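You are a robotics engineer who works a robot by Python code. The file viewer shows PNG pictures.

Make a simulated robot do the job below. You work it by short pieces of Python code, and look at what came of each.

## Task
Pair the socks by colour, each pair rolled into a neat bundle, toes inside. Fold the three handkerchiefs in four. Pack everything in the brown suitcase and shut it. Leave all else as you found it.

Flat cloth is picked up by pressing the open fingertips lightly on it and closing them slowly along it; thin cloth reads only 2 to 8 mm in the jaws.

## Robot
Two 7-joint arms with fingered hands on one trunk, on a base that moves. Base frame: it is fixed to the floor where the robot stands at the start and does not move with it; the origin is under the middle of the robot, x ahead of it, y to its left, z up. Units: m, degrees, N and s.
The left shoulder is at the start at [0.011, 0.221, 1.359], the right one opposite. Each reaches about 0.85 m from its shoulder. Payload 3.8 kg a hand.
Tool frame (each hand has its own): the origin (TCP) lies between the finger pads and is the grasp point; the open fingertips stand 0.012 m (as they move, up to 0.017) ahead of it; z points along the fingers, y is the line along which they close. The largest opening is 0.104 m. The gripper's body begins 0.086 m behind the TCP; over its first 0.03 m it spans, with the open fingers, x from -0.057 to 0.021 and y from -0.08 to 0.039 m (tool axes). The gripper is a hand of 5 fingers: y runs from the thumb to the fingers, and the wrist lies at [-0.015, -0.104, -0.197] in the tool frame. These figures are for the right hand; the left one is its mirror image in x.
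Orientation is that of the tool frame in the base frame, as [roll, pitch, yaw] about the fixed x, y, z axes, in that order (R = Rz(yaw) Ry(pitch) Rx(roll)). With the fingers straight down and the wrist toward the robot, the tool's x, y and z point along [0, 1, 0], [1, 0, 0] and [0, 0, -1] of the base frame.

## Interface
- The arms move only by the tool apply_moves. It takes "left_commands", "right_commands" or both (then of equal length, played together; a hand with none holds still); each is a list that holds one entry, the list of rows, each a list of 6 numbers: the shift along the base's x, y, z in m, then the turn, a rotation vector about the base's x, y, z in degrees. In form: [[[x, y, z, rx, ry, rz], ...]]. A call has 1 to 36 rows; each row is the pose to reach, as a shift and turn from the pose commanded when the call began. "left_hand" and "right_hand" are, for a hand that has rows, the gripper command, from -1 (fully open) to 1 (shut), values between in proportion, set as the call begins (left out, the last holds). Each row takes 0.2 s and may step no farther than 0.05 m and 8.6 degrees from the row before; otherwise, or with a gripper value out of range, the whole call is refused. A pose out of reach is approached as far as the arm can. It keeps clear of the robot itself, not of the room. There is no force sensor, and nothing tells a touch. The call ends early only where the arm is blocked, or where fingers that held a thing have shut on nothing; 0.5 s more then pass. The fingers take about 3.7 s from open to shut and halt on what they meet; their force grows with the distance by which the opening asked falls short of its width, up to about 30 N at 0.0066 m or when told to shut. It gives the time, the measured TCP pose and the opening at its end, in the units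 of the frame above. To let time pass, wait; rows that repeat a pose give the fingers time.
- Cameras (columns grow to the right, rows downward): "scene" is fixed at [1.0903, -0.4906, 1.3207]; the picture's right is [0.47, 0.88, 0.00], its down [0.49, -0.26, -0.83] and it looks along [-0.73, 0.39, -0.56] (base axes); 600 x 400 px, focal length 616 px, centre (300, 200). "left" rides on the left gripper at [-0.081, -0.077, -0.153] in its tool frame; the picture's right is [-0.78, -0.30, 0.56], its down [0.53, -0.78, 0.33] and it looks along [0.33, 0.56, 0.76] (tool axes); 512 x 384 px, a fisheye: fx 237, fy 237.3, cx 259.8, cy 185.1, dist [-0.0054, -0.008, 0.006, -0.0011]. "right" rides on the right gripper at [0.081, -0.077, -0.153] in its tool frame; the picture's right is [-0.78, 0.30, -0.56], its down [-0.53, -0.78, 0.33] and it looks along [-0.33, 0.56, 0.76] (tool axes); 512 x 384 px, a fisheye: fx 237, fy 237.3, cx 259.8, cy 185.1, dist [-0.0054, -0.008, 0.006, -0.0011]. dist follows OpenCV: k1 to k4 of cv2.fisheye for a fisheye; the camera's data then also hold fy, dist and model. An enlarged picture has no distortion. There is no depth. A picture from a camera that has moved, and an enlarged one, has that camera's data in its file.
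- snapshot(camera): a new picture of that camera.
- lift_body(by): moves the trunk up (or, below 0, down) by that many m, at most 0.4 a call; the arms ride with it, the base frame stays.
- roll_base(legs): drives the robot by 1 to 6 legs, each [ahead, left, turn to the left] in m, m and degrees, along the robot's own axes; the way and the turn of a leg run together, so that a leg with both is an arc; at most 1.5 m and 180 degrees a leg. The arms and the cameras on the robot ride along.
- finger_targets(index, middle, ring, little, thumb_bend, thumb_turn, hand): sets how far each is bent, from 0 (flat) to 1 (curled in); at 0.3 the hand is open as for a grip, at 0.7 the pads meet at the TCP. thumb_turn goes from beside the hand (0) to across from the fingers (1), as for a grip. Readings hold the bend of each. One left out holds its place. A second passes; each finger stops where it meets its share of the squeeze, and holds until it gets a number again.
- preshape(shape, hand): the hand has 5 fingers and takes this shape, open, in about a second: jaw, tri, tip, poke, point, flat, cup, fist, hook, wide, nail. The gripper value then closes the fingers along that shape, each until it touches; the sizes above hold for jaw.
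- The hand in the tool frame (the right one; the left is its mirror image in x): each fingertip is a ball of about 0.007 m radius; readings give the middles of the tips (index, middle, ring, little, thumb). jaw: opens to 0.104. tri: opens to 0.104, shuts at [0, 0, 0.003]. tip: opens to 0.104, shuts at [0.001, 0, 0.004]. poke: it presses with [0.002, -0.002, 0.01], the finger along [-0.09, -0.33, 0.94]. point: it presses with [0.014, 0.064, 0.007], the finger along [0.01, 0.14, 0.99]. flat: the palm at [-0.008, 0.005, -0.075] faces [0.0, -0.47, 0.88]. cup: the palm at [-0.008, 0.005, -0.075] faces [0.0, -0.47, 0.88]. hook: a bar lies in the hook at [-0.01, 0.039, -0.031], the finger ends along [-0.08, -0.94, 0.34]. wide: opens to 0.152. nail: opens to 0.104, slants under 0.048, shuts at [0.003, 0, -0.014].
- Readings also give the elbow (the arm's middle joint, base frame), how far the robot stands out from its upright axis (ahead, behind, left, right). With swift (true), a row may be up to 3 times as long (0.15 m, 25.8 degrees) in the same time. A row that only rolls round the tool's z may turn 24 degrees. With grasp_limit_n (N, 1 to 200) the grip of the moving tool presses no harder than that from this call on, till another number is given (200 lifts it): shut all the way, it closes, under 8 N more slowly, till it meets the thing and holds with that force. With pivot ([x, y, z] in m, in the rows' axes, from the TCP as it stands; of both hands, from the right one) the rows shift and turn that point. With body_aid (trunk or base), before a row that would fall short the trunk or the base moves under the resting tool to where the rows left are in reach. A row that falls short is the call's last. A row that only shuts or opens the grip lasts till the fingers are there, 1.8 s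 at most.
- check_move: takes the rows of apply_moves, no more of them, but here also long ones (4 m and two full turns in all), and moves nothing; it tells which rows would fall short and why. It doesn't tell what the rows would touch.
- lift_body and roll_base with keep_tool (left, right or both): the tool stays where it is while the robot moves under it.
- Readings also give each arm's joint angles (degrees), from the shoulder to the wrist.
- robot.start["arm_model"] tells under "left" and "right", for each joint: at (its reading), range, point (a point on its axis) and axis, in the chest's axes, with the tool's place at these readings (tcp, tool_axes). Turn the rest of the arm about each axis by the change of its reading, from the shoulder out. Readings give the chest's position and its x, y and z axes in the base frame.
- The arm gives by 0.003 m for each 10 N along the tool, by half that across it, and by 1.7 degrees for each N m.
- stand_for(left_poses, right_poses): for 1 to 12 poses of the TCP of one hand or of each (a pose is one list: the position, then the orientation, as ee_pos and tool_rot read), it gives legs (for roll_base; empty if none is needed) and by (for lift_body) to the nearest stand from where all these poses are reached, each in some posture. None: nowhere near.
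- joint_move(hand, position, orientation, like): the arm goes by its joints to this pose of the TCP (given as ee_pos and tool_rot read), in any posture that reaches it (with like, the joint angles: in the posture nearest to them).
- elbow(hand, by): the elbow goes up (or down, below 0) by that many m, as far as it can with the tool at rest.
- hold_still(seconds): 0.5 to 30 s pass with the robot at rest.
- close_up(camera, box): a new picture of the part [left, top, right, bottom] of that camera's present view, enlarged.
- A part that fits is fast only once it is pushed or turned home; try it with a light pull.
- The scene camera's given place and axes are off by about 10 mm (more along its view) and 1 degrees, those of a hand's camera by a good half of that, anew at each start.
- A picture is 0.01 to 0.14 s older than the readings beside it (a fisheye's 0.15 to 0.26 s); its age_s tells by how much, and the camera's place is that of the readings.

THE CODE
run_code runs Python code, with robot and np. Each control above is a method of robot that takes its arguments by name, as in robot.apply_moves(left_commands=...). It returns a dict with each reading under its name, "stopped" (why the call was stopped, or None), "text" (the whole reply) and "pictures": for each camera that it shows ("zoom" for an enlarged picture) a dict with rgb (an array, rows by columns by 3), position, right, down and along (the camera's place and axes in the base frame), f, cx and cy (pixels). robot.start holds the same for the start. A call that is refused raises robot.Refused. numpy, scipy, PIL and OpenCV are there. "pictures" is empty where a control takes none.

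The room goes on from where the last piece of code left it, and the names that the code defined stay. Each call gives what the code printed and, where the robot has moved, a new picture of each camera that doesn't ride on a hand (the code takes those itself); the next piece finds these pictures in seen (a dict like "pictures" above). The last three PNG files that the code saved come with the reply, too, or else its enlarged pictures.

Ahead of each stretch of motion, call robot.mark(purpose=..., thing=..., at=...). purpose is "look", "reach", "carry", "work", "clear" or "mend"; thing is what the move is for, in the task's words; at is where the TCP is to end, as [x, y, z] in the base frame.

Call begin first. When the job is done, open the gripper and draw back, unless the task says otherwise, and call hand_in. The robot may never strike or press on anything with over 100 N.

Request:
begin()

```text
The code runs in /workdir/runs/start0.
time_s: 0.0
left_ee_pos: [0.5533, -0.0677, 1.0381]
left_tool_rot: [180.0, 0.1, 89.9]
left_opening: 0.1035
left_shape: jaw
left_bend: [0.3, 0.3, 0.3, 0.3, 0.3, 0.97]
left_fingertips: [[-0.0053, 0.058, 0.0029], [0.0109, 0.0593, 0.004], [0.0279, 0.0603, 0.0005], [0.0425, 0.0582, -0.019], [-0.001, -0.0593, 0.0021]]
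left_joint angles: [46.6, -1.6, -50.9, 74.2, 6.4, -81.3, 49.6]
left_elbow: [0.235, 0.19, 1.1709]
right_ee_pos: [0.21, -0.2938, 0.9387]
right_tool_rot: [-179.5, -0.3, 90.1]
right_opening: 0.1038
right_shape: jaw
right_bend: [0.3, 0.3, 0.3, 0.3, 0.3, 0.97]
right_fingertips: [[0.0064, 0.0581, 0.0029], [-0.0104, 0.0589, 0.0044], [-0.028, 0.0585, -0.0001], [-0.043, 0.0567, -0.0192], [-0.0007, -0.0599, 0.0013]]
right_joint angles: [-59.8, 14.9, 18.2, 142.5, 22.7, -48.2, 1.4]
right_elbow: [-0.2169, -0.305, 1.194]
trunk travel left (down, up): [-0.428, 0.028]
robot x, y, heading: [-0.0019, 0.0003, -0.1]
stands out: [0.63, 0.32, 0.29, 0.36]
chest position: [-0.0291, -0.0, 1.3584]
chest axes: [[1.0, 0.0, -0.0029], [0.0, 1.0, 0.0001], [0.0029, -0.0001, 1.0]]
at 0 s; pictures: scene
```

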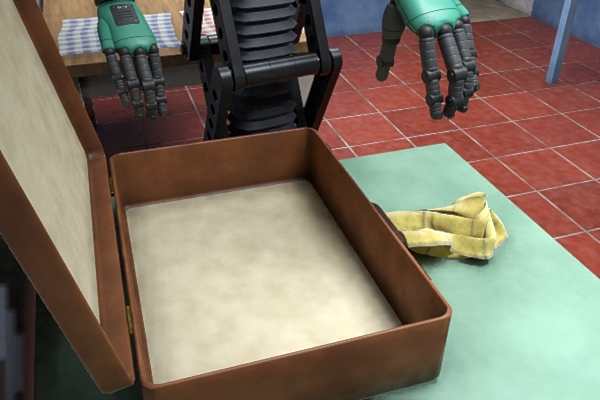

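```python
from PIL import Image
import os, json
print(os.getcwd())
print(robot.start.keys())
print(robot.start['arm_model'])
def snap(cam, name=None):
    r = robot.snapshot(camera=cam)
    p = r['pictures'][cam]
    Image.fromarray(p['rgb']).save((name or cam)+'.png')
    return p
L0=snap('left'); R0=snap('right')
for p in (L0,R0): print({k:v for k,v in p.items() if k!='rgb'})
print({k:v for k,v in robot.start['pictures']['scene'].items() if k!='rgb'})
```

```text
/workdir/runs/start0
dict_keys(['stopped', 'text', 'time_s', 'left_ee_pos', 'left_tool_rot', 'left_opening', 'left_shape', 'left_bend', 'left_fingertips', 'left_joint angles', 'left_elbow', 'right_ee_pos', 'right_tool_rot', 'right_opening', 'right_shape', 'right_bend', 'right_fingertips', 'right_joint angles', 'right_elbow', 'trunk travel left (down, up)', 'robot x, y, heading', 'stands out', 'chest position', 'chest axes', 'pictures', 'arm_model'])
{'left': {'at': [46.58, -1.64, -50.87, 74.18, 6.44, -81.31, 49.65], 'range': [[-66.0, 170.0], [-23.0, 147.0], [-147.0, 147.0], [2.0, 144.0], [-164.0, 164.0], [-115.0, 115.0], [-172.0, 172.0]], 'point': [[0.0399, 0.1522, 0.0002], [0.0399, 0.2212, 0.0002], [0.1035, 0.2187, -0.0599], [0.2643, 0.1899, -0.1864], [0.3445, 0.1162, -0.1816], [0.4783, -0.0519, -0.1217], [0.5115, -0.0521, -0.1655]], 'axis': [[0.0, -1.0, 0.0001], [0.6873, 0.0001, 0.7264], [-0.7261, 0.0287, 0.687], [-0.5462, -0.6309, -0.551], [-0.5998, 0.7538, -0.2685], [-0.6084, -0.6476, -0.4588], [-0.6044, 0.0033, 0.7967]], 'slides': [False, False, False, False, False, False, False], 'tcp': [0.5833, -0.0676, -0.3185], 'tool_axes': [[0.0019, 1.0, -0.0027], [1.0, -0.0019, 0.0032], [0.0032, -0.0027, -1.0]]}, 'right': {'at': [-59.8, 14.9, 18.21, 142.53, 22.74, -48.19, 1.38], 'range': [[-66.0, 170.0], [-23.0, 147.0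], [-147.0, 147.0], [2.0, 144.0], [-164.0, 164.0], [-115.0, 115.0], [-172.0, 172.0]], 'point': [[0.0399, -0.152, 0.0003], [0.0399, -0.221, 0.0003], [-0.0333, -0.2435, -0.0423], [-0.1878, -0.305, -0.1648], [-0.0855, -0.3146, -0.2012], [0.1366, -0.3101, -0.221], [0.1695, -0.3098, -0.2651]], 'axis': [[0.0, -1.0, 0.0001], [-0.5032, 0.0001, 0.8642], [-0.8351, -0.2572, -0.4862], [0.0538, -0.9179, 0.393], [0.9958, 0.0203, -0.0889], [0.0212, -0.9997, 0.0087], [0.5977, 0.0057, -0.8017]], 'slides': [False, False, False, False, False, False, False], 'tcp': [0.24, -0.2938, -0.4187], 'tool_axes': [[-0.0019, 1.0, 0.0057], [1.0, 0.0019, -0.0051], [-0.0051, 0.0056, -1.0]]}}
{'position': array([ 0.476 , -0.1484,  1.1902]), 'right': array([-0.2976, -0.7765, -0.5555]), 'down': array([-0.7756,  0.5359, -0.3335]), 'along': array([ 0.5566,  0.3315, -0.7618]), 'f': 237.0, 'cx': 259.8, 'cy': 185.1, 'fy': 237.3, 'dist': array([-0.0054, -0.008 ,  0.006 , -0.0011]), 'model': 'fisheye', 'age_s': 0.25}
{'position': array([ 0.1336, -0.2136,  1.093 ]), 'right': array([ 0.3017, -0.7793,  0.5492]), 'down': array([-0.7787, -0.5339, -0.3297]), 'along': array([ 0.55  , -0.3283, -0.7679]), 'f': 237.0, 'cx': 259.8, 'cy': 185.1, 'fy': 237.3, 'dist': array([-0.0054, -0.008 ,  0.006 , -0.0011]), 'model': 'fisheye', 'age_s': 0.224}
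{'position': array([ 1.0903, -0.4906,  1.3207]), 'right': array([0.4674, 0.8841, 0.    ]), 'down': array([ 0.4915, -0.2599, -0.8312]), 'along': array([-0.7348,  0.3885, -0.556 ]), 'f': 615.7, 'cx': 300.0, 'cy': 200.0, 'age_s': 0.113}
at 0 s; pictures: left.png, right.png
```

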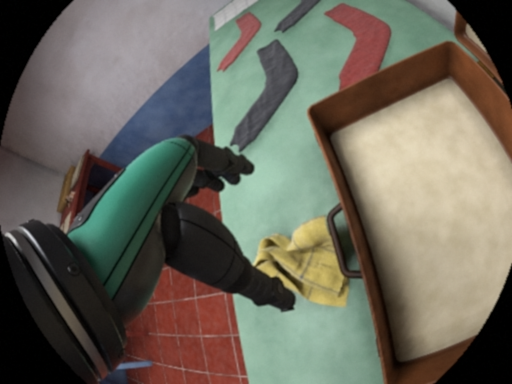

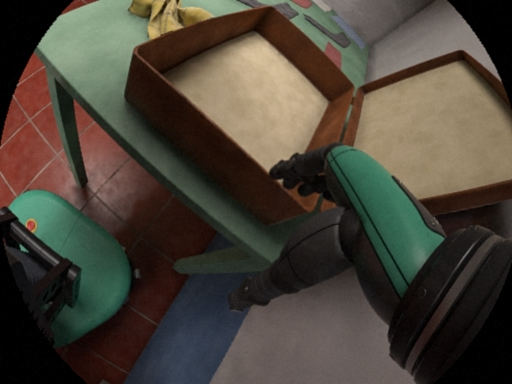

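```python
import cv2
from scipy.spatial.transform import Rotation as Rot
def ray(p,u,v):
    if p.get('model')=='fisheye':
        K=np.array([[p['f'],0,p['cx']],[0,p['fy'],p['cy']],[0,0,1.]])
        x=(u-p['cx'])/p['f']; y=(v-p['cy'])/p['fy']
        td=np.hypot(x,y); th=td; k=p['dist']
        for _ in range(10):
            th=td/(1+k[0]*th**2+k[1]*th**4+k[2]*th**6+k[3]*th**8)
        s=np.sin(th)/td if td>1e-9 else 1
        d=np.array(p['right'])*x*s+np.array(p['down'])*y*s+np.array(p['along'])*np.cos(th)
    else:
        d=np.array(p['right'])*(u-p['cx'])/p['f']+np.array(p['down'])*(v-p['cy'])/p['f']+np.array(p['along'])
    return d/np.linalg.norm(d)
def hit(p,u,v,z):
    d=ray(p,u,v); o=np.array(p['position']); return o+d*(z-o[2])/d[2]
def proj(p,P):
    P=np.asarray(P,float); d=P-np.array(p['position'])
    X=d@np.array(p['right']);Y=d@np.array(p['down']);Z=d@np.array(p['along'])
    if p.get('model')=='fisheye':
        r=np.hypot(X,Y)+1e-12; th=np.arctan2(r,Z); k=p['dist']
        td=th*(1+k[0]*th**2+k[1]*th**4+k[2]*th**6+k[3]*th**8)
        return np.stack([p['cx']+p['f']*td*X/r,p['cy']+p['fy']*td*Y/r],-1)
    Z=np.where(Z>1e-3,Z,1e-3)
    return np.stack([p['cx']+p['f']*X/Z,p['cy']+p['f']*Y/Z],-1)
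def tri(*obs):
    A=np.zeros((3,3));b=np.zeros(3)
    for p,u,v in obs:
        d=ray(p,u,v);M=np.eye(3)-np.outer(d,d);A+=M;b+=M@np.array(p['position'])
    X=np.linalg.solve(A,b)
    err=[np.linalg.norm(np.cross(X-np.array(p['position']),ray(p,u,v))) for p,u,v in obs]
    return X,np.round(err,4)
def big(p,name,s=2,box=None):
    im=Image.fromarray(p['rgb'])
    if box: im=im.crop(box)
    im=im.resize((int(im.width*s),int(im.height*s)),Image.BICUBIC); im.save(name+'.png')
def zoom(cam,box,name='zoom'):
    r=robot.close_up(camera=cam,box=box); p=r['pictures']['zoom']
    Image.fromarray(p['rgb']).save(name+'.png'); return p
S0=robot.start['pictures']['scene']
z1=zoom('left',[190,0,420,160],'z1')
z2=zoom('scene',[30,0,270,120],'z2')
z3=zoom('scene',[360,160,540,290],'z3')
print(z1['rgb'].shape,{k:v for k,v in z1.items() if k!='rgb'})
```

```text
(512, 512, 3) {'position': array([ 0.476 , -0.1484,  1.1902]), 'right': array([-0.2976, -0.7765, -0.5555]), 'down': array([-0.7756,  0.5359, -0.3335]), 'along': array([ 0.5566,  0.3315, -0.7618]), 'f': 338.5, 'cx': 132.8, 'cy': 492.6, 'age_s': 0.25}
at 0 s; pictures: z1.png, z2.png, z3.png
```

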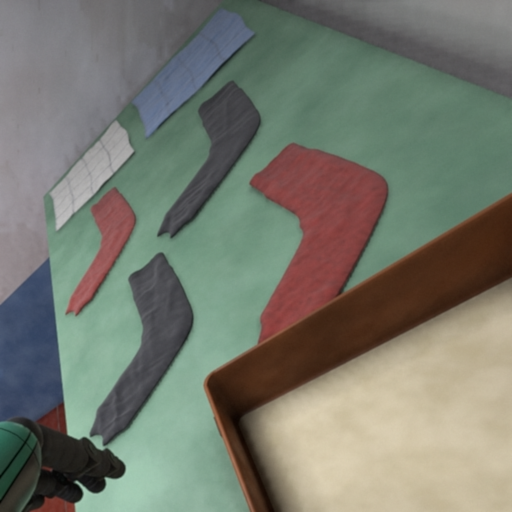

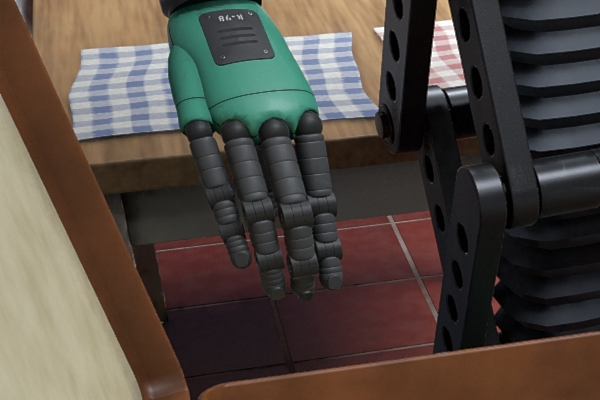

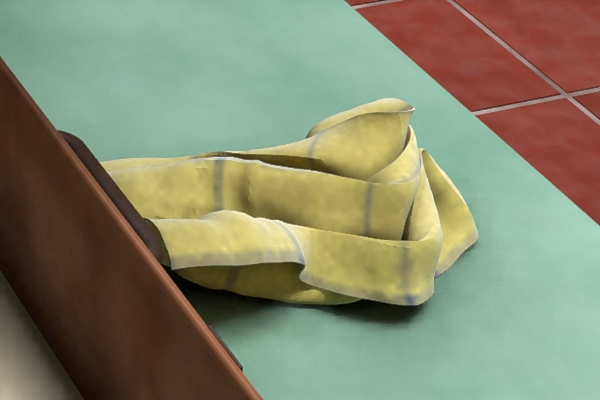

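```python
big(L0,'a',2.5); big(R0,'b',2.5); big(S0,'c',2)
```

```text
at 0 s; pictures: a.png, b.png, c.png
```

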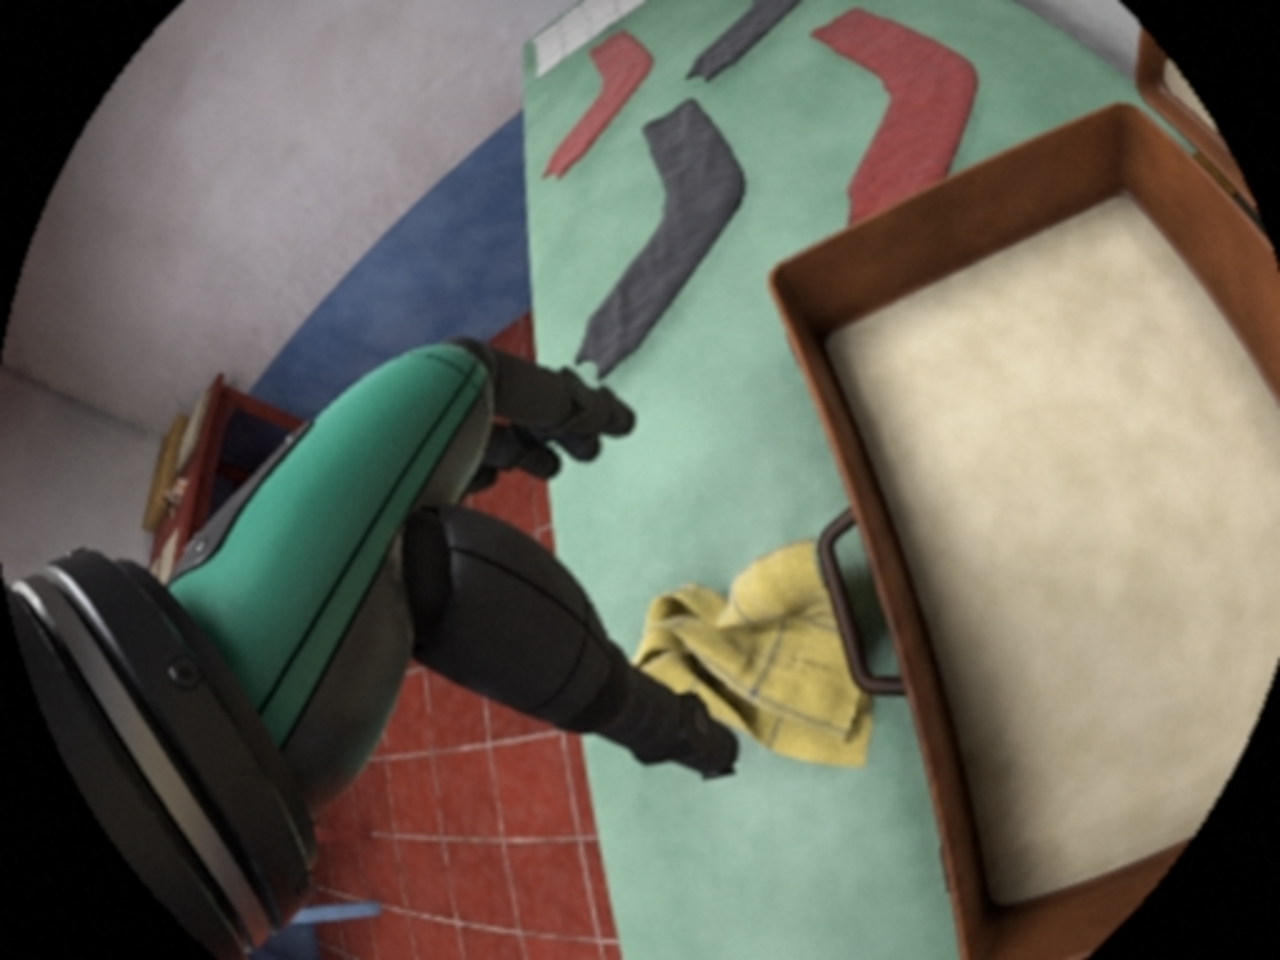

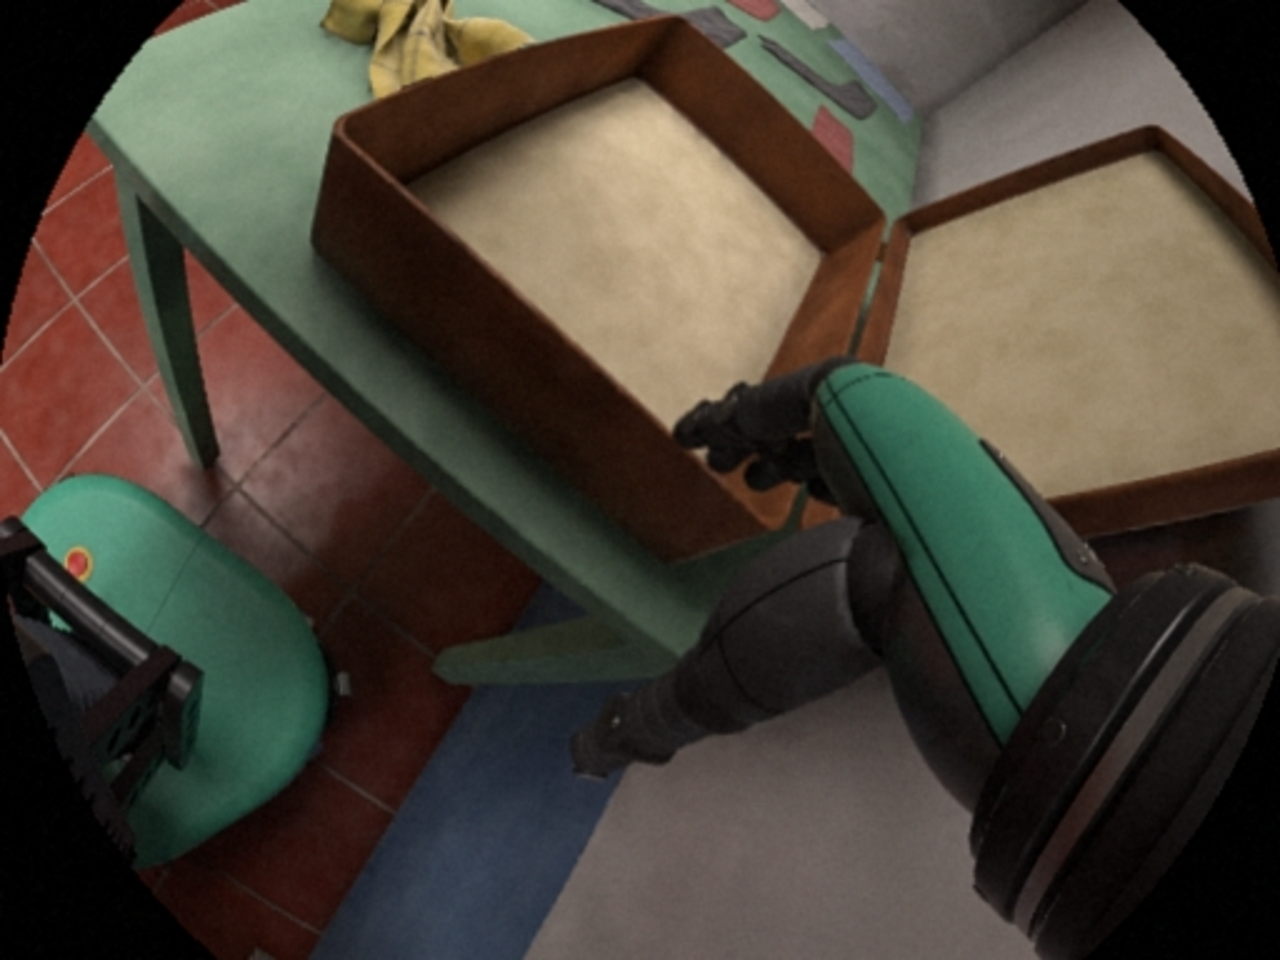

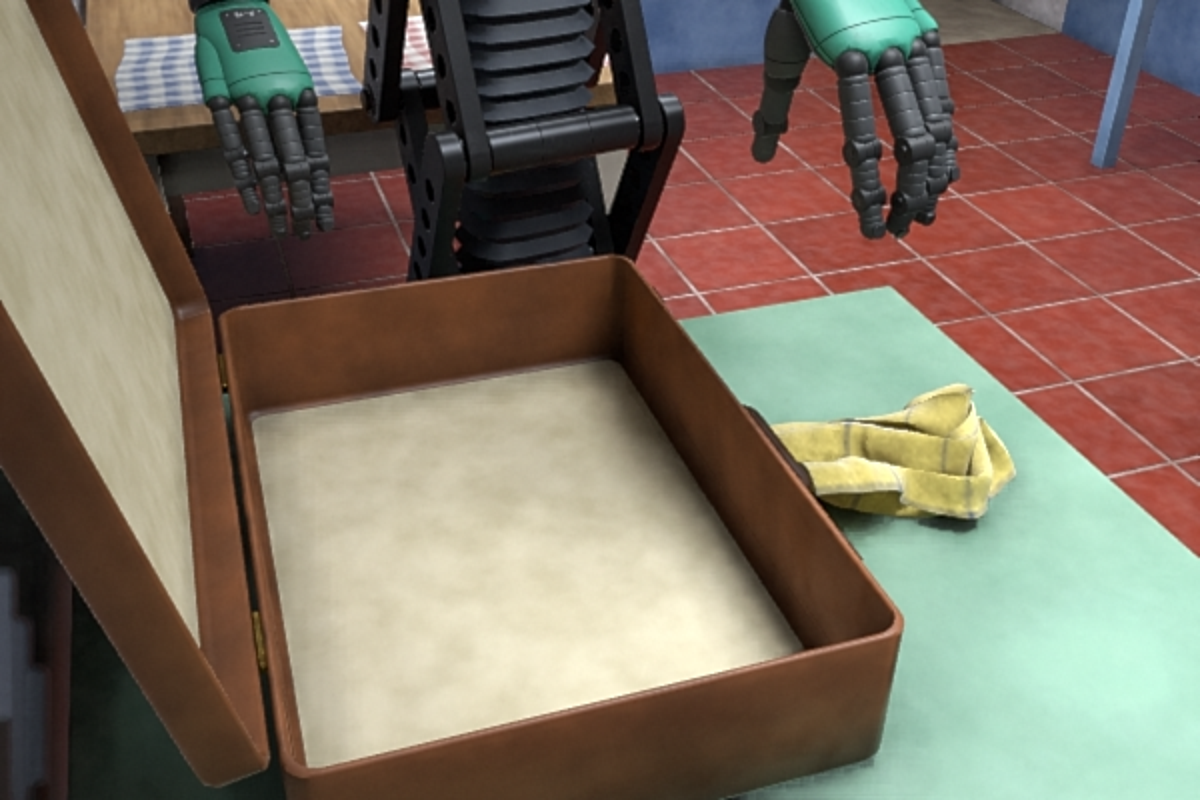

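```python
np.set_printoptions(precision=4,suppress=True,linewidth=150)
s=lambda u,v:(S0,u/2,v/2); l=lambda u,v:(L0,u/2.5,v/2.5); r=lambda u,v:(R0,u/2.5,v/2.5)
print('table corner',tri(s(889,287),r(90,122)))
print('case far-left rim',tri(s(897,622),l(775,277),r(677,19)))
print('case near-left rim',tri(s(622,257),r(340,123)))
print('case far-right rim',tri(s(296,772),l(1122,106),r(884,215)))
print('case far-left floor',tri(l(830,340),r(637,78)))
print('case near-left floor',tri(l(995,902),s(612,360)))
print('case far-right floor',tri(l(1125,195),r(824,253)))
print('case far-left outer bottom on table',hit(S0,876/2,756/2,0.75))
print('lid far top',tri(r(1152,128),l(1140,28)))
print('red heel',tri(l(975,75),r(850,135)))
print('yellow', tri(l(865,765),r(375,98)))
```

```text
table corner (array([0.3418, 0.1892, 0.7713]), array([0.0185, 0.0185]))
case far-left rim (array([ 0.7644, -0.1531,  0.8878]), array([0.0022, 0.0028, 0.0029]))
case near-left rim (array([ 0.3473, -0.0786,  0.885 ]), array([0., 0.]))
case far-right rim (array([ 0.7147, -0.446 ,  0.8919]), array([0.0048, 0.0033, 0.0021]))
case far-left floor (array([ 0.7578, -0.1616,  0.8017]), array([0.0016, 0.0016]))
case near-left floor (array([ 0.3392, -0.0847,  0.7891]), array([0.002, 0.002]))
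case far-right floor (array([ 0.7042, -0.4402,  0.811 ]), array([0.0016, 0.0016]))
case far-left outer bottom on table [ 0.7406 -0.124   0.75  ]
lid far top (array([ 0.5499, -0.361 ,  1.1179]), array([0.0806, 0.0806]))
red heel (array([ 0.811 , -0.3836,  0.9006]), array([0.0023, 0.0023]))
yellow (array([ 0.4648, -0.0382,  0.8113]), array([0.0085, 0.0085]))
at 0 s; pictures: none, as the robot has not moved
```

```python
from PIL import ImageDraw
ZT=0.79
def ortho(p,x0,x1,y0,y1,z=None,res=0.002,name=None,grid=0.1,marks=()):
    # picture: columns = +x to the right, rows: +y up
    z=ZT if z is None else z
    xs=np.arange(x0,x1,res); ys=np.arange(y1,y0,-res)
    X,Y=np.meshgrid(xs,ys); P=np.stack([X,Y,np.full_like(X,z)],-1)
    uv=proj(p,P).astype(np.float32)
    im=cv2.remap(p['rgb'],uv[...,0],uv[...,1],cv2.INTER_CUBIC)
    if name:
        I=Image.fromarray(im); d=ImageDraw.Draw(I,'RGBA')
        if grid:
            for gx in np.arange(np.ceil(x0/grid)*grid,x1,grid):
                u=(gx-x0)/res; d.line([u,0,u,I.height],fill=(255,255,255,70)); d.text((u+2,2),'%.2f'%gx,fill=(255,255,0,255))
            for gy in np.arange(np.ceil(y0/grid)*grid,y1,grid):
                v=(y1-gy)/res; d.line([0,v,I.width,v],fill=(255,255,255,70)); d.text((2,v+2),'%.2f'%gy,fill=(255,255,0,255))
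        for m in marks:
            u=(m[0]-x0)/res; v=(y1-m[1])/res; d.ellipse([u-3,v-3,u+3,v+3],outline=(255,0,255,255))
        I.save(name+'.png')
    return im
zl=zoom('left',[170,0,470,200],'z1')
ortho(zl,0.2,2.2,-0.8,0.5,name='a',res=0.0016)
ortho(L0,0.2,2.2,-0.8,0.5,name='b',res=0.0016)
ortho(S0,0.2,1.2,-0.8,0.5,name='c',res=0.0016);
```

```text
at 0 s; pictures: a.png, b.png, c.png
```

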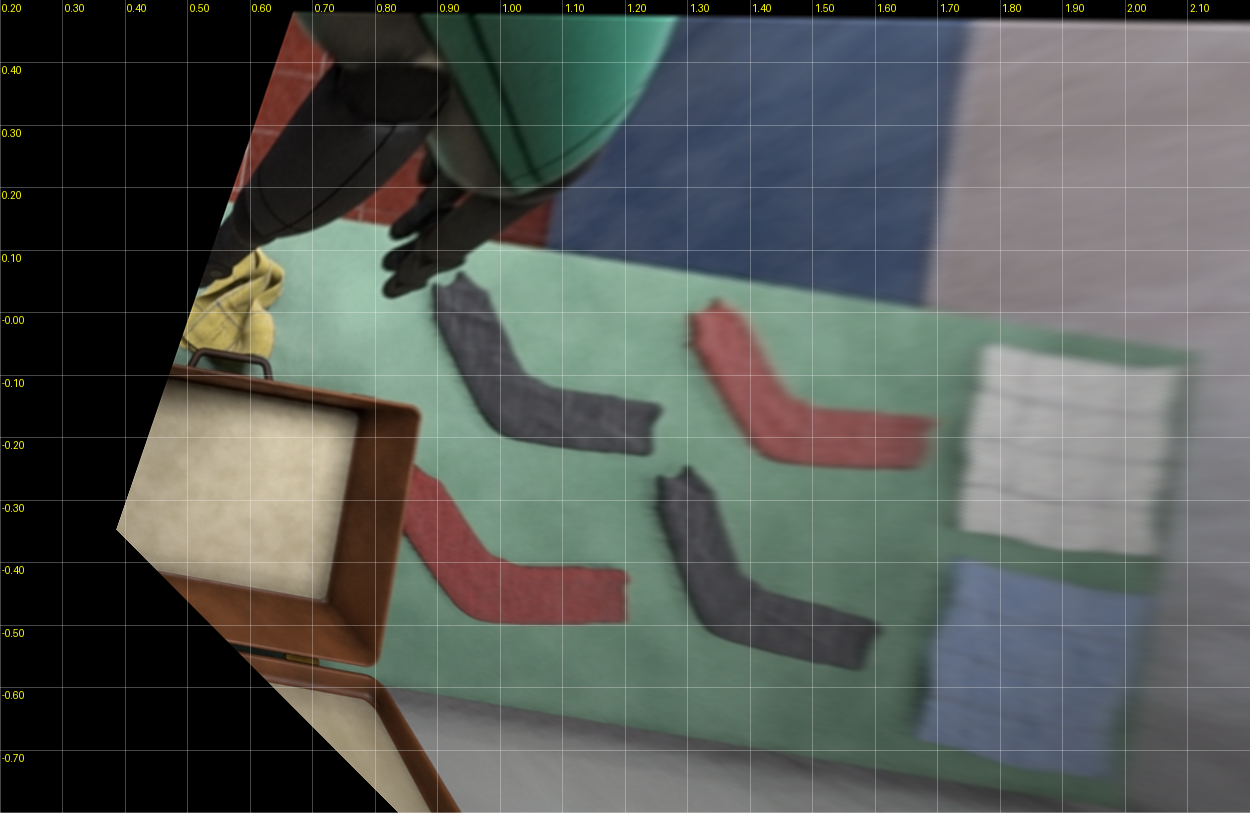

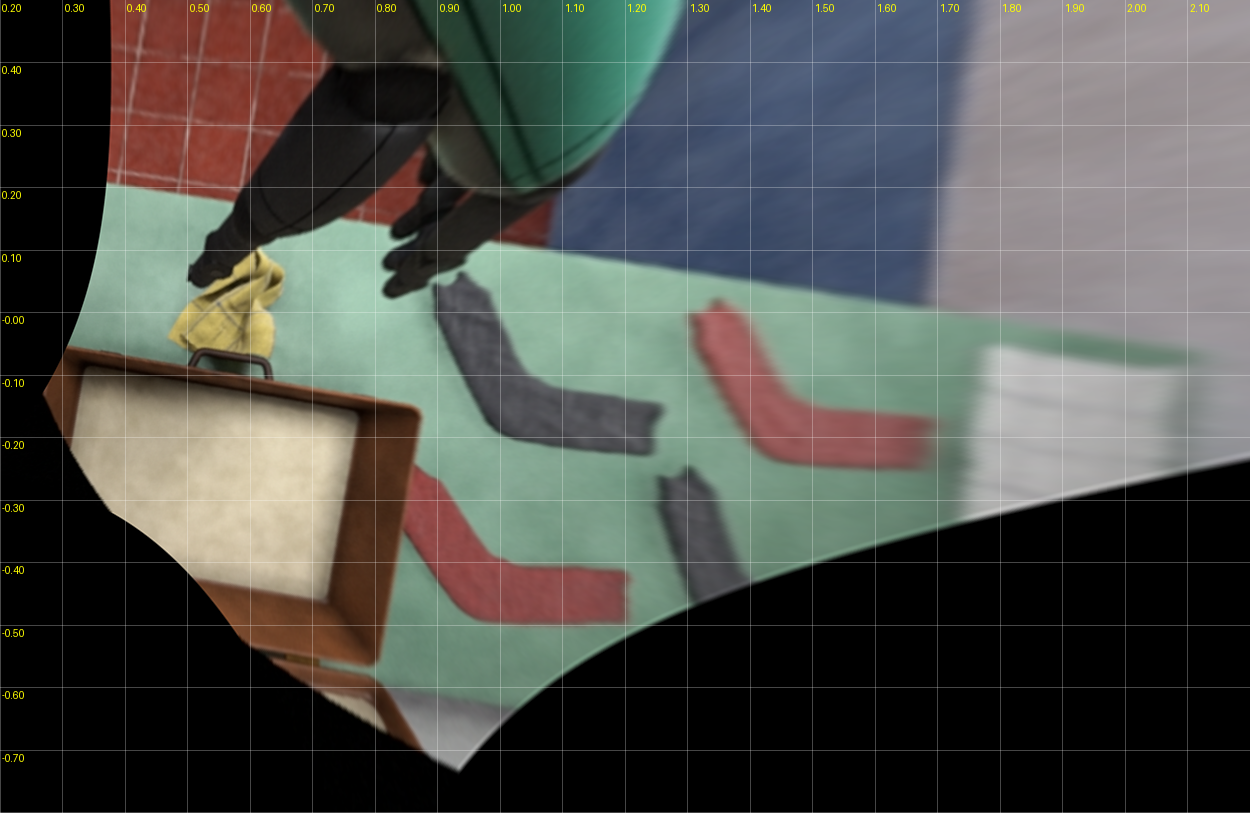

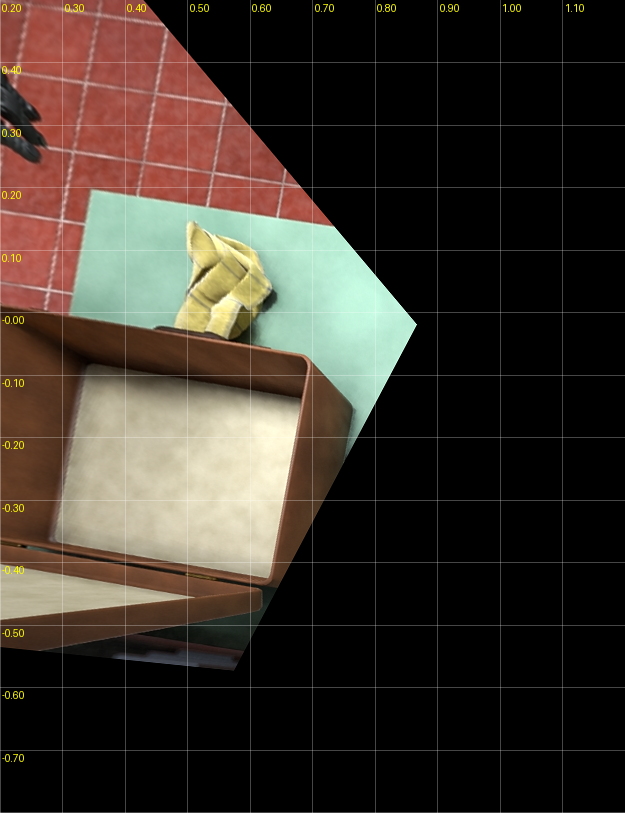

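```python
ortho(L0,-1.0,3.5,-1.2,3.0,z=0,name='a',res=0.004,grid=0.5)
ortho(S0,-3.0,1.5,-1.2,3.0,z=0,name='b',res=0.004,grid=0.5)
zl2=zoom('left',[20,100,260,384],'c')
```

```text
at 0 s; pictures: a.png, b.png, c.png
```

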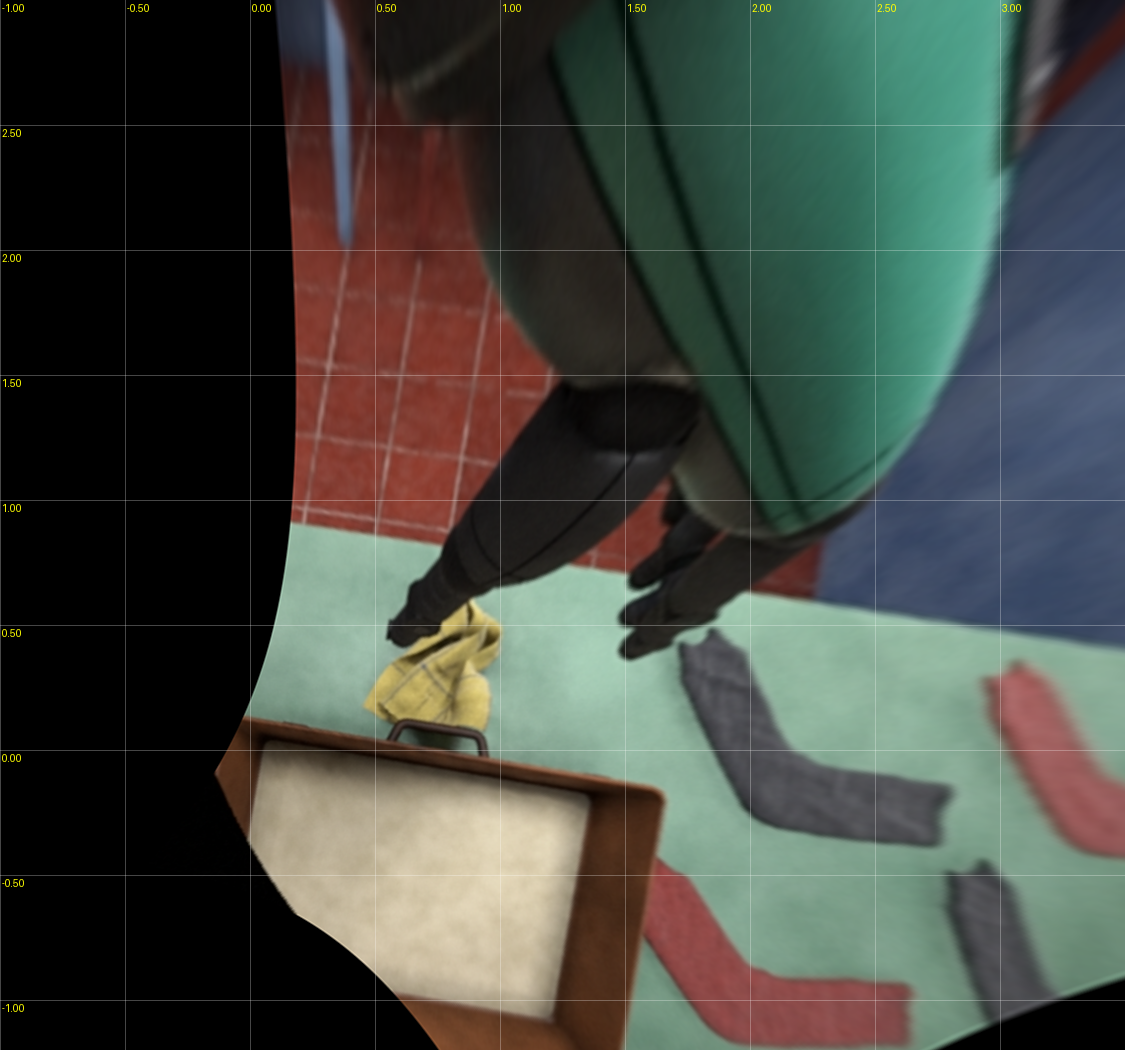

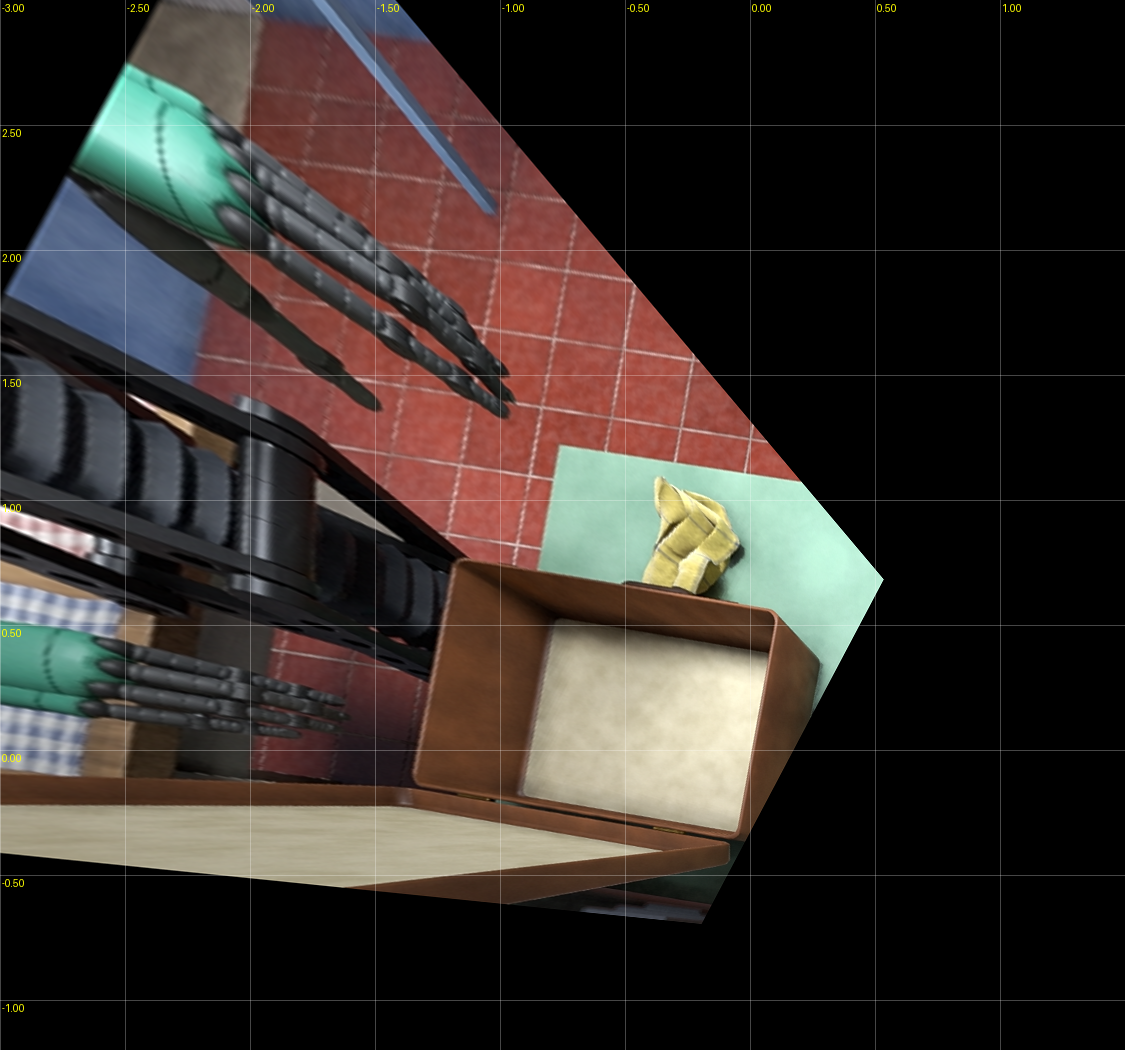

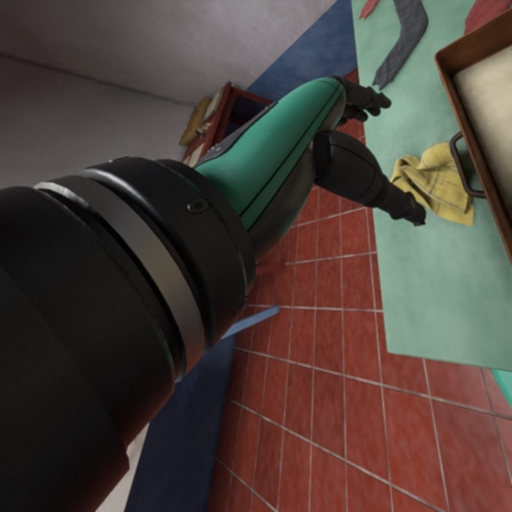

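```python
print('knee bar', [tri((S0,245,78),(S0,245,78))] if False else '')
for uv in [(245,80),(315,62),(335,55),(222,75)]:
    d=ray(S0,*uv);o=S0['position']
    print(uv,[np.round(o+d*(y-o[1])/d[1],3) for y in (-0.08,0,0.08)])
ortho(R0,-0.4,0.8,-0.8,0.5,z=0.2,name='a',res=0.002)
TH=np.radians(-98.9); O=np.array([0.343,0.203,0.])
RW=Rot.from_euler('z',TH).as_matrix()
def W2B(P): return O+np.asarray(P,float)@RW.T
def B2W(P): return (np.asarray(P,float)-O)@RW
def tilt_R(yaw,tilt=0,side=0):
    # table frame: yaw=0 -> thumb toward robot, fingers away; tilt>0 -> fingers point back (toward the thumb side)
    R0_=np.array([[0,1,0],[1,0,0],[0,0,-1.]]).T
    return Rot.from_euler('z',yaw,degrees=True).as_matrix()@Rot.from_euler('y',tilt,degrees=True).as_matrix()@Rot.from_euler('x',side,degrees=True).as_matrix()@R0_
def pose6(P,Rw): return list(W2B(P))+list(Rot.from_matrix(RW@Rw).as_euler('xyz',degrees=True))
r_=robot.stand_for(left_poses=[pose6([0.52,0.93,0.8],tilt_R(-45))],right_poses=[pose6([0.40,0.57,0.8],tilt_R(35))])
print(r_)
r_=robot.stand_for(left_poses=[pose6([0.65,1.72,0.8],tilt_R(0))],right_poses=[pose6([0.65,1.48,0.8],tilt_R(0))])
print(r_)
```

```text
knee bar 
(245, 80) [array([ 0.096, -0.08 ,  0.872]), array([-0.098,  0.   ,  0.784]), array([-0.292,  0.08 ,  0.697])]
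(315, 62) [array([ 0.359, -0.08 ,  0.997]), array([0.217, 0.   , 0.933]), array([0.075, 0.08 , 0.87 ])]
(335, 55) [array([ 0.414, -0.08 ,  1.025]), array([0.282, 0.   , 0.967]), array([0.15, 0.08, 0.91])]
(222, 75) [array([-0.024, -0.08 ,  0.838]), array([-0.241,  0.   ,  0.744]), array([-0.459,  0.08 ,  0.65 ])]
{'stopped': None, 'text': 'legs: None\nby: None', 'legs': None, 'by': None, 'pictures': {}}
{'stopped': None, 'text': 'legs: None\nby: None', 'legs': None, 'by': None, 'pictures': {}}
at 0 s; pictures: scene, a.png
```

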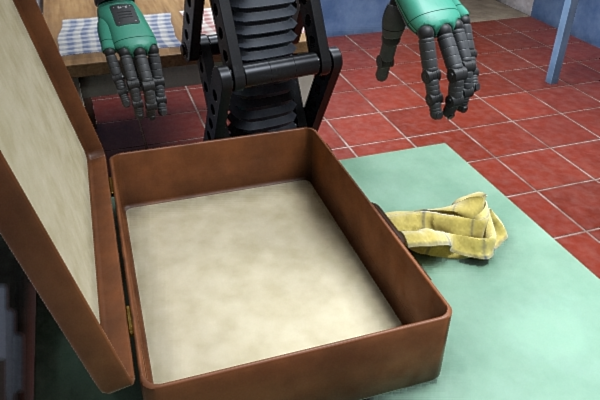

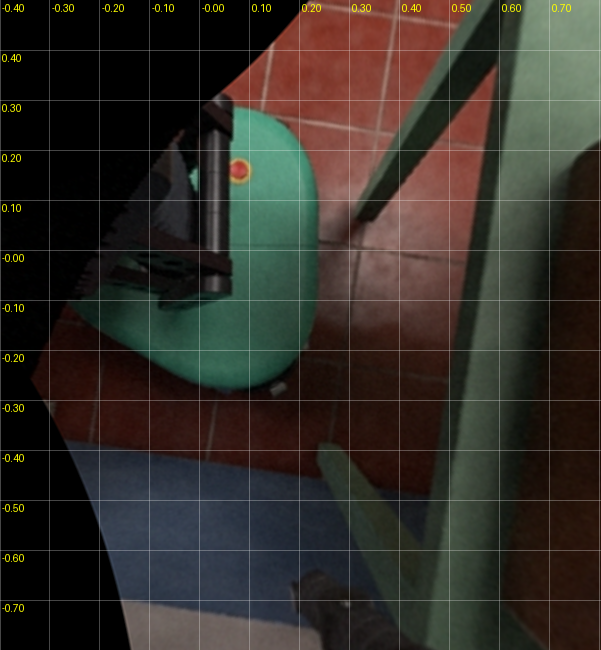

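```python
ST=robot.start
def upd(r):
    global ST
    ST=r
    if r.get('stopped'): print('STOPPED:',r['stopped'])
    return r
def base_w():
    x,y,h=ST['robot x, y, heading']; p=B2W([x,y,0]); return np.array([p[0],p[1],h-np.degrees(TH)])
def leg_to(frm,to):
    # frm,to: x,y,heading in one frame; constant-twist leg
    dth=np.radians(to[2]-frm[2]); d=np.array(to[:2])-np.array(frm[:2]); a=-(np.radians(frm[2])+dth/2)
    v=np.array([[np.cos(a),-np.sin(a)],[np.sin(a),np.cos(a)]])@d/np.sinc(dth/2/np.pi)
    return [float(v[0]),float(v[1]),float(np.degrees(dth))]
robot.mark(purpose='reach',thing='socks',at=list(W2B([0.3,0.75,1.04])))
r_=upd(robot.roll_base(legs=[[-0.06,0.58,-25]]))
print(r_['text'])
L1=snap('left'); R1=snap('right')
```

```text
STOPPED: stopped in leg 1: the robot was blocked (the scanner: something stands in the base's way); the commanded pose is now the measured one
time_s: 6.2
left_ee_pos: [0.537, 0.0075, 1.0378]
left_tool_rot: [-180.0, 0.1, 84.3]
left_opening: 0.1035
left_shape: jaw
left_bend: [0.3, 0.3, 0.3, 0.3, 0.3, 0.97]
left_fingertips: [[-0.0053, 0.058, 0.0029], [0.0109, 0.0593, 0.004], [0.0279, 0.0603, 0.0005], [0.0425, 0.0582, -0.019], [-0.001, -0.0593, 0.0021]]
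left_joint angles: [46.6, -1.6, -50.9, 74.2, 6.4, -81.3, 49.7]
left_elbow: [0.2451, 0.2951, 1.171]
right_ee_pos: [0.173, -0.1842, 0.9387]
right_tool_rot: [-179.5, -0.3, 84.5]
right_opening: 0.1038
right_shape: jaw
right_bend: [0.3, 0.3, 0.3, 0.3, 0.3, 0.97]
right_fingertips: [[0.0064, 0.0581, 0.0029], [-0.0104, 0.0589, 0.0044], [-0.028, 0.0585, -0.0001], [-0.043, 0.0567, -0.0192], [-0.0007, -0.0599, 0.0013]]
right_joint angles: [-59.8, 14.9, 18.2, 142.5, 22.7, -48.2, 1.4]
right_elbow: [-0.2529, -0.1543, 1.194]
trunk travel left (down, up): [-0.428, 0.028]
robot x, y, heading: [-0.0082, 0.1273, -5.6]
stands out: [0.63, 0.33, 0.33, 0.36]
chest position: [-0.0362, 0.1315, 1.3585]
chest axes: [[0.9953, -0.0972, -0.0028], [0.0972, 0.9953, 0.0001], [0.0028, -0.0004, 1.0]]
stopped in leg 1: the robot was blocked (the scanner: something stands in the base's way); the commanded pose is now the measured one
at 6 s; pictures: scene, left.png, right.png
```

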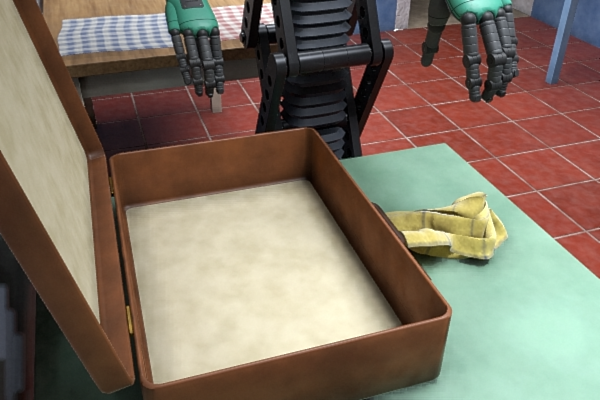

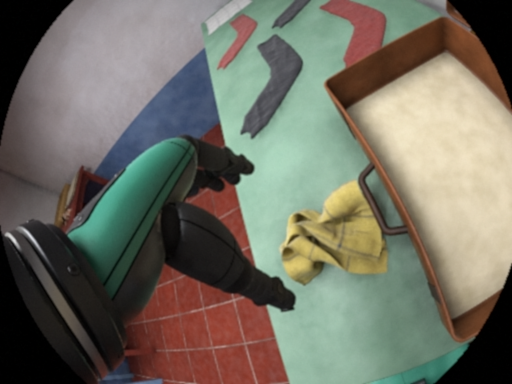

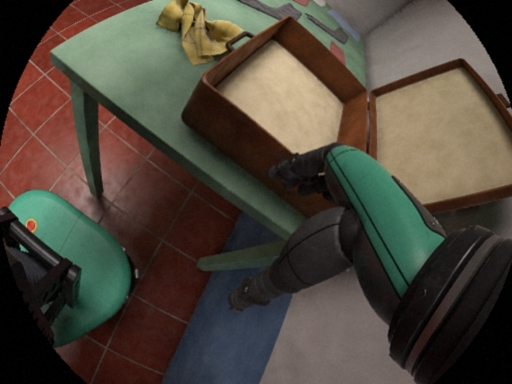

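```python
S1=seen['scene']
z1=zoom('scene',[40,0,440,200],'a')
z2=zoom('right',[0,100,200,384],'b')
z3=zoom('left',[100,250,480,384],'c')
for z in (z2,z3): print({k:v for k,v in z.items() if k!='rgb'})
```

```text
{'position': array([ 0.1051, -0.0968,  1.093 ]), 'right': array([ 0.2248, -0.8049,  0.5492]), 'down': array([-0.8268, -0.4558, -0.3296]), 'along': array([ 0.5156, -0.38  , -0.768 ]), 'f': 119.4, 'cx': 255.8, 'cy': 255.8, 'age_s': 0.227}
{'position': array([ 0.452 , -0.0652,  1.1901]), 'right': array([-0.3718, -0.7438, -0.5555]), 'down': array([-0.7198,  0.6088, -0.3334]), 'along': array([ 0.5861,  0.276 , -0.7618]), 'f': 153.5, 'cx': 182.7, 'cy': 182.7, 'age_s': 0.253}
at 6 s; pictures: a.png, b.png, c.png
```

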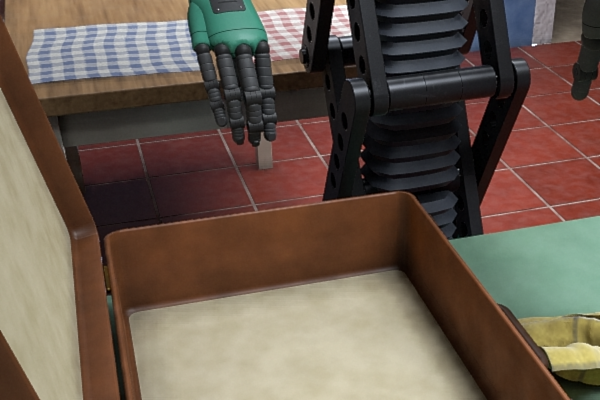

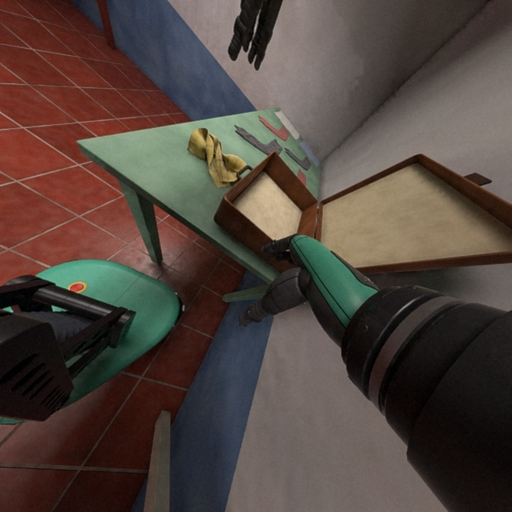

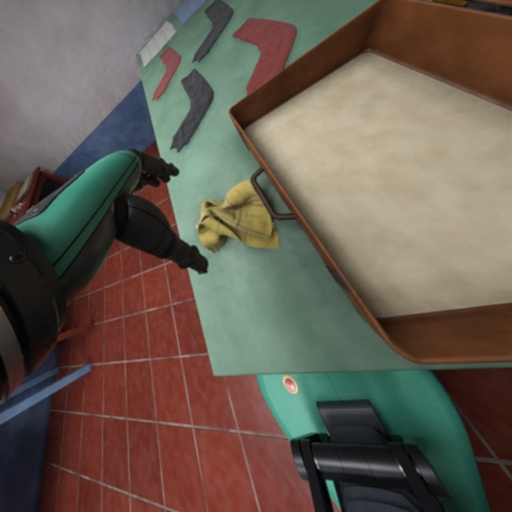

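```python
print('rear leg foot',hit(z2,165,411,0), 'green legs',hit(z2,160,264,0),hit(z2,223,299,0))
print('far leg',hit(z1,265,168,0))
for zz in (0.7,0.75,0.79): print(zz,hit(z1,40,97,zz),hit(z1,300,72,zz),hit(z1,465,55,zz))
z4=zoom('left',[0,200,512,384],'z4')
z5=zoom('right',[0,0,512,384],'z5')
ortho(z2,-1.0,1.0,-0.8,1.2,z=0.0,name='a',res=0.0025)
ortho(z4,-1.0,1.0,-0.8,1.2,z=0.0,name='b',res=0.0025)
big(z4,'c',1.5)
```

```text
rear leg foot [-0.3893 -0.3408  0.    ] green legs [0.3523 0.1114 0.    ] [ 0.268  -0.4377  0.    ]
far leg [-1.5328  0.4337 -0.    ]
0.7 [-0.6057 -0.3068  0.7   ] [-0.5052  0.1579  0.7   ] [-0.4402  0.4886  0.7   ]
0.75 [-0.4691 -0.3216  0.75  ] [-0.3767  0.1057  0.75  ] [-0.3169  0.4097  0.75  ]
0.79 [-0.3598 -0.3334  0.79  ] [-0.2739  0.0639  0.79  ] [-0.2183  0.3466  0.79  ]
at 6 s; pictures: a.png, b.png, c.png
```

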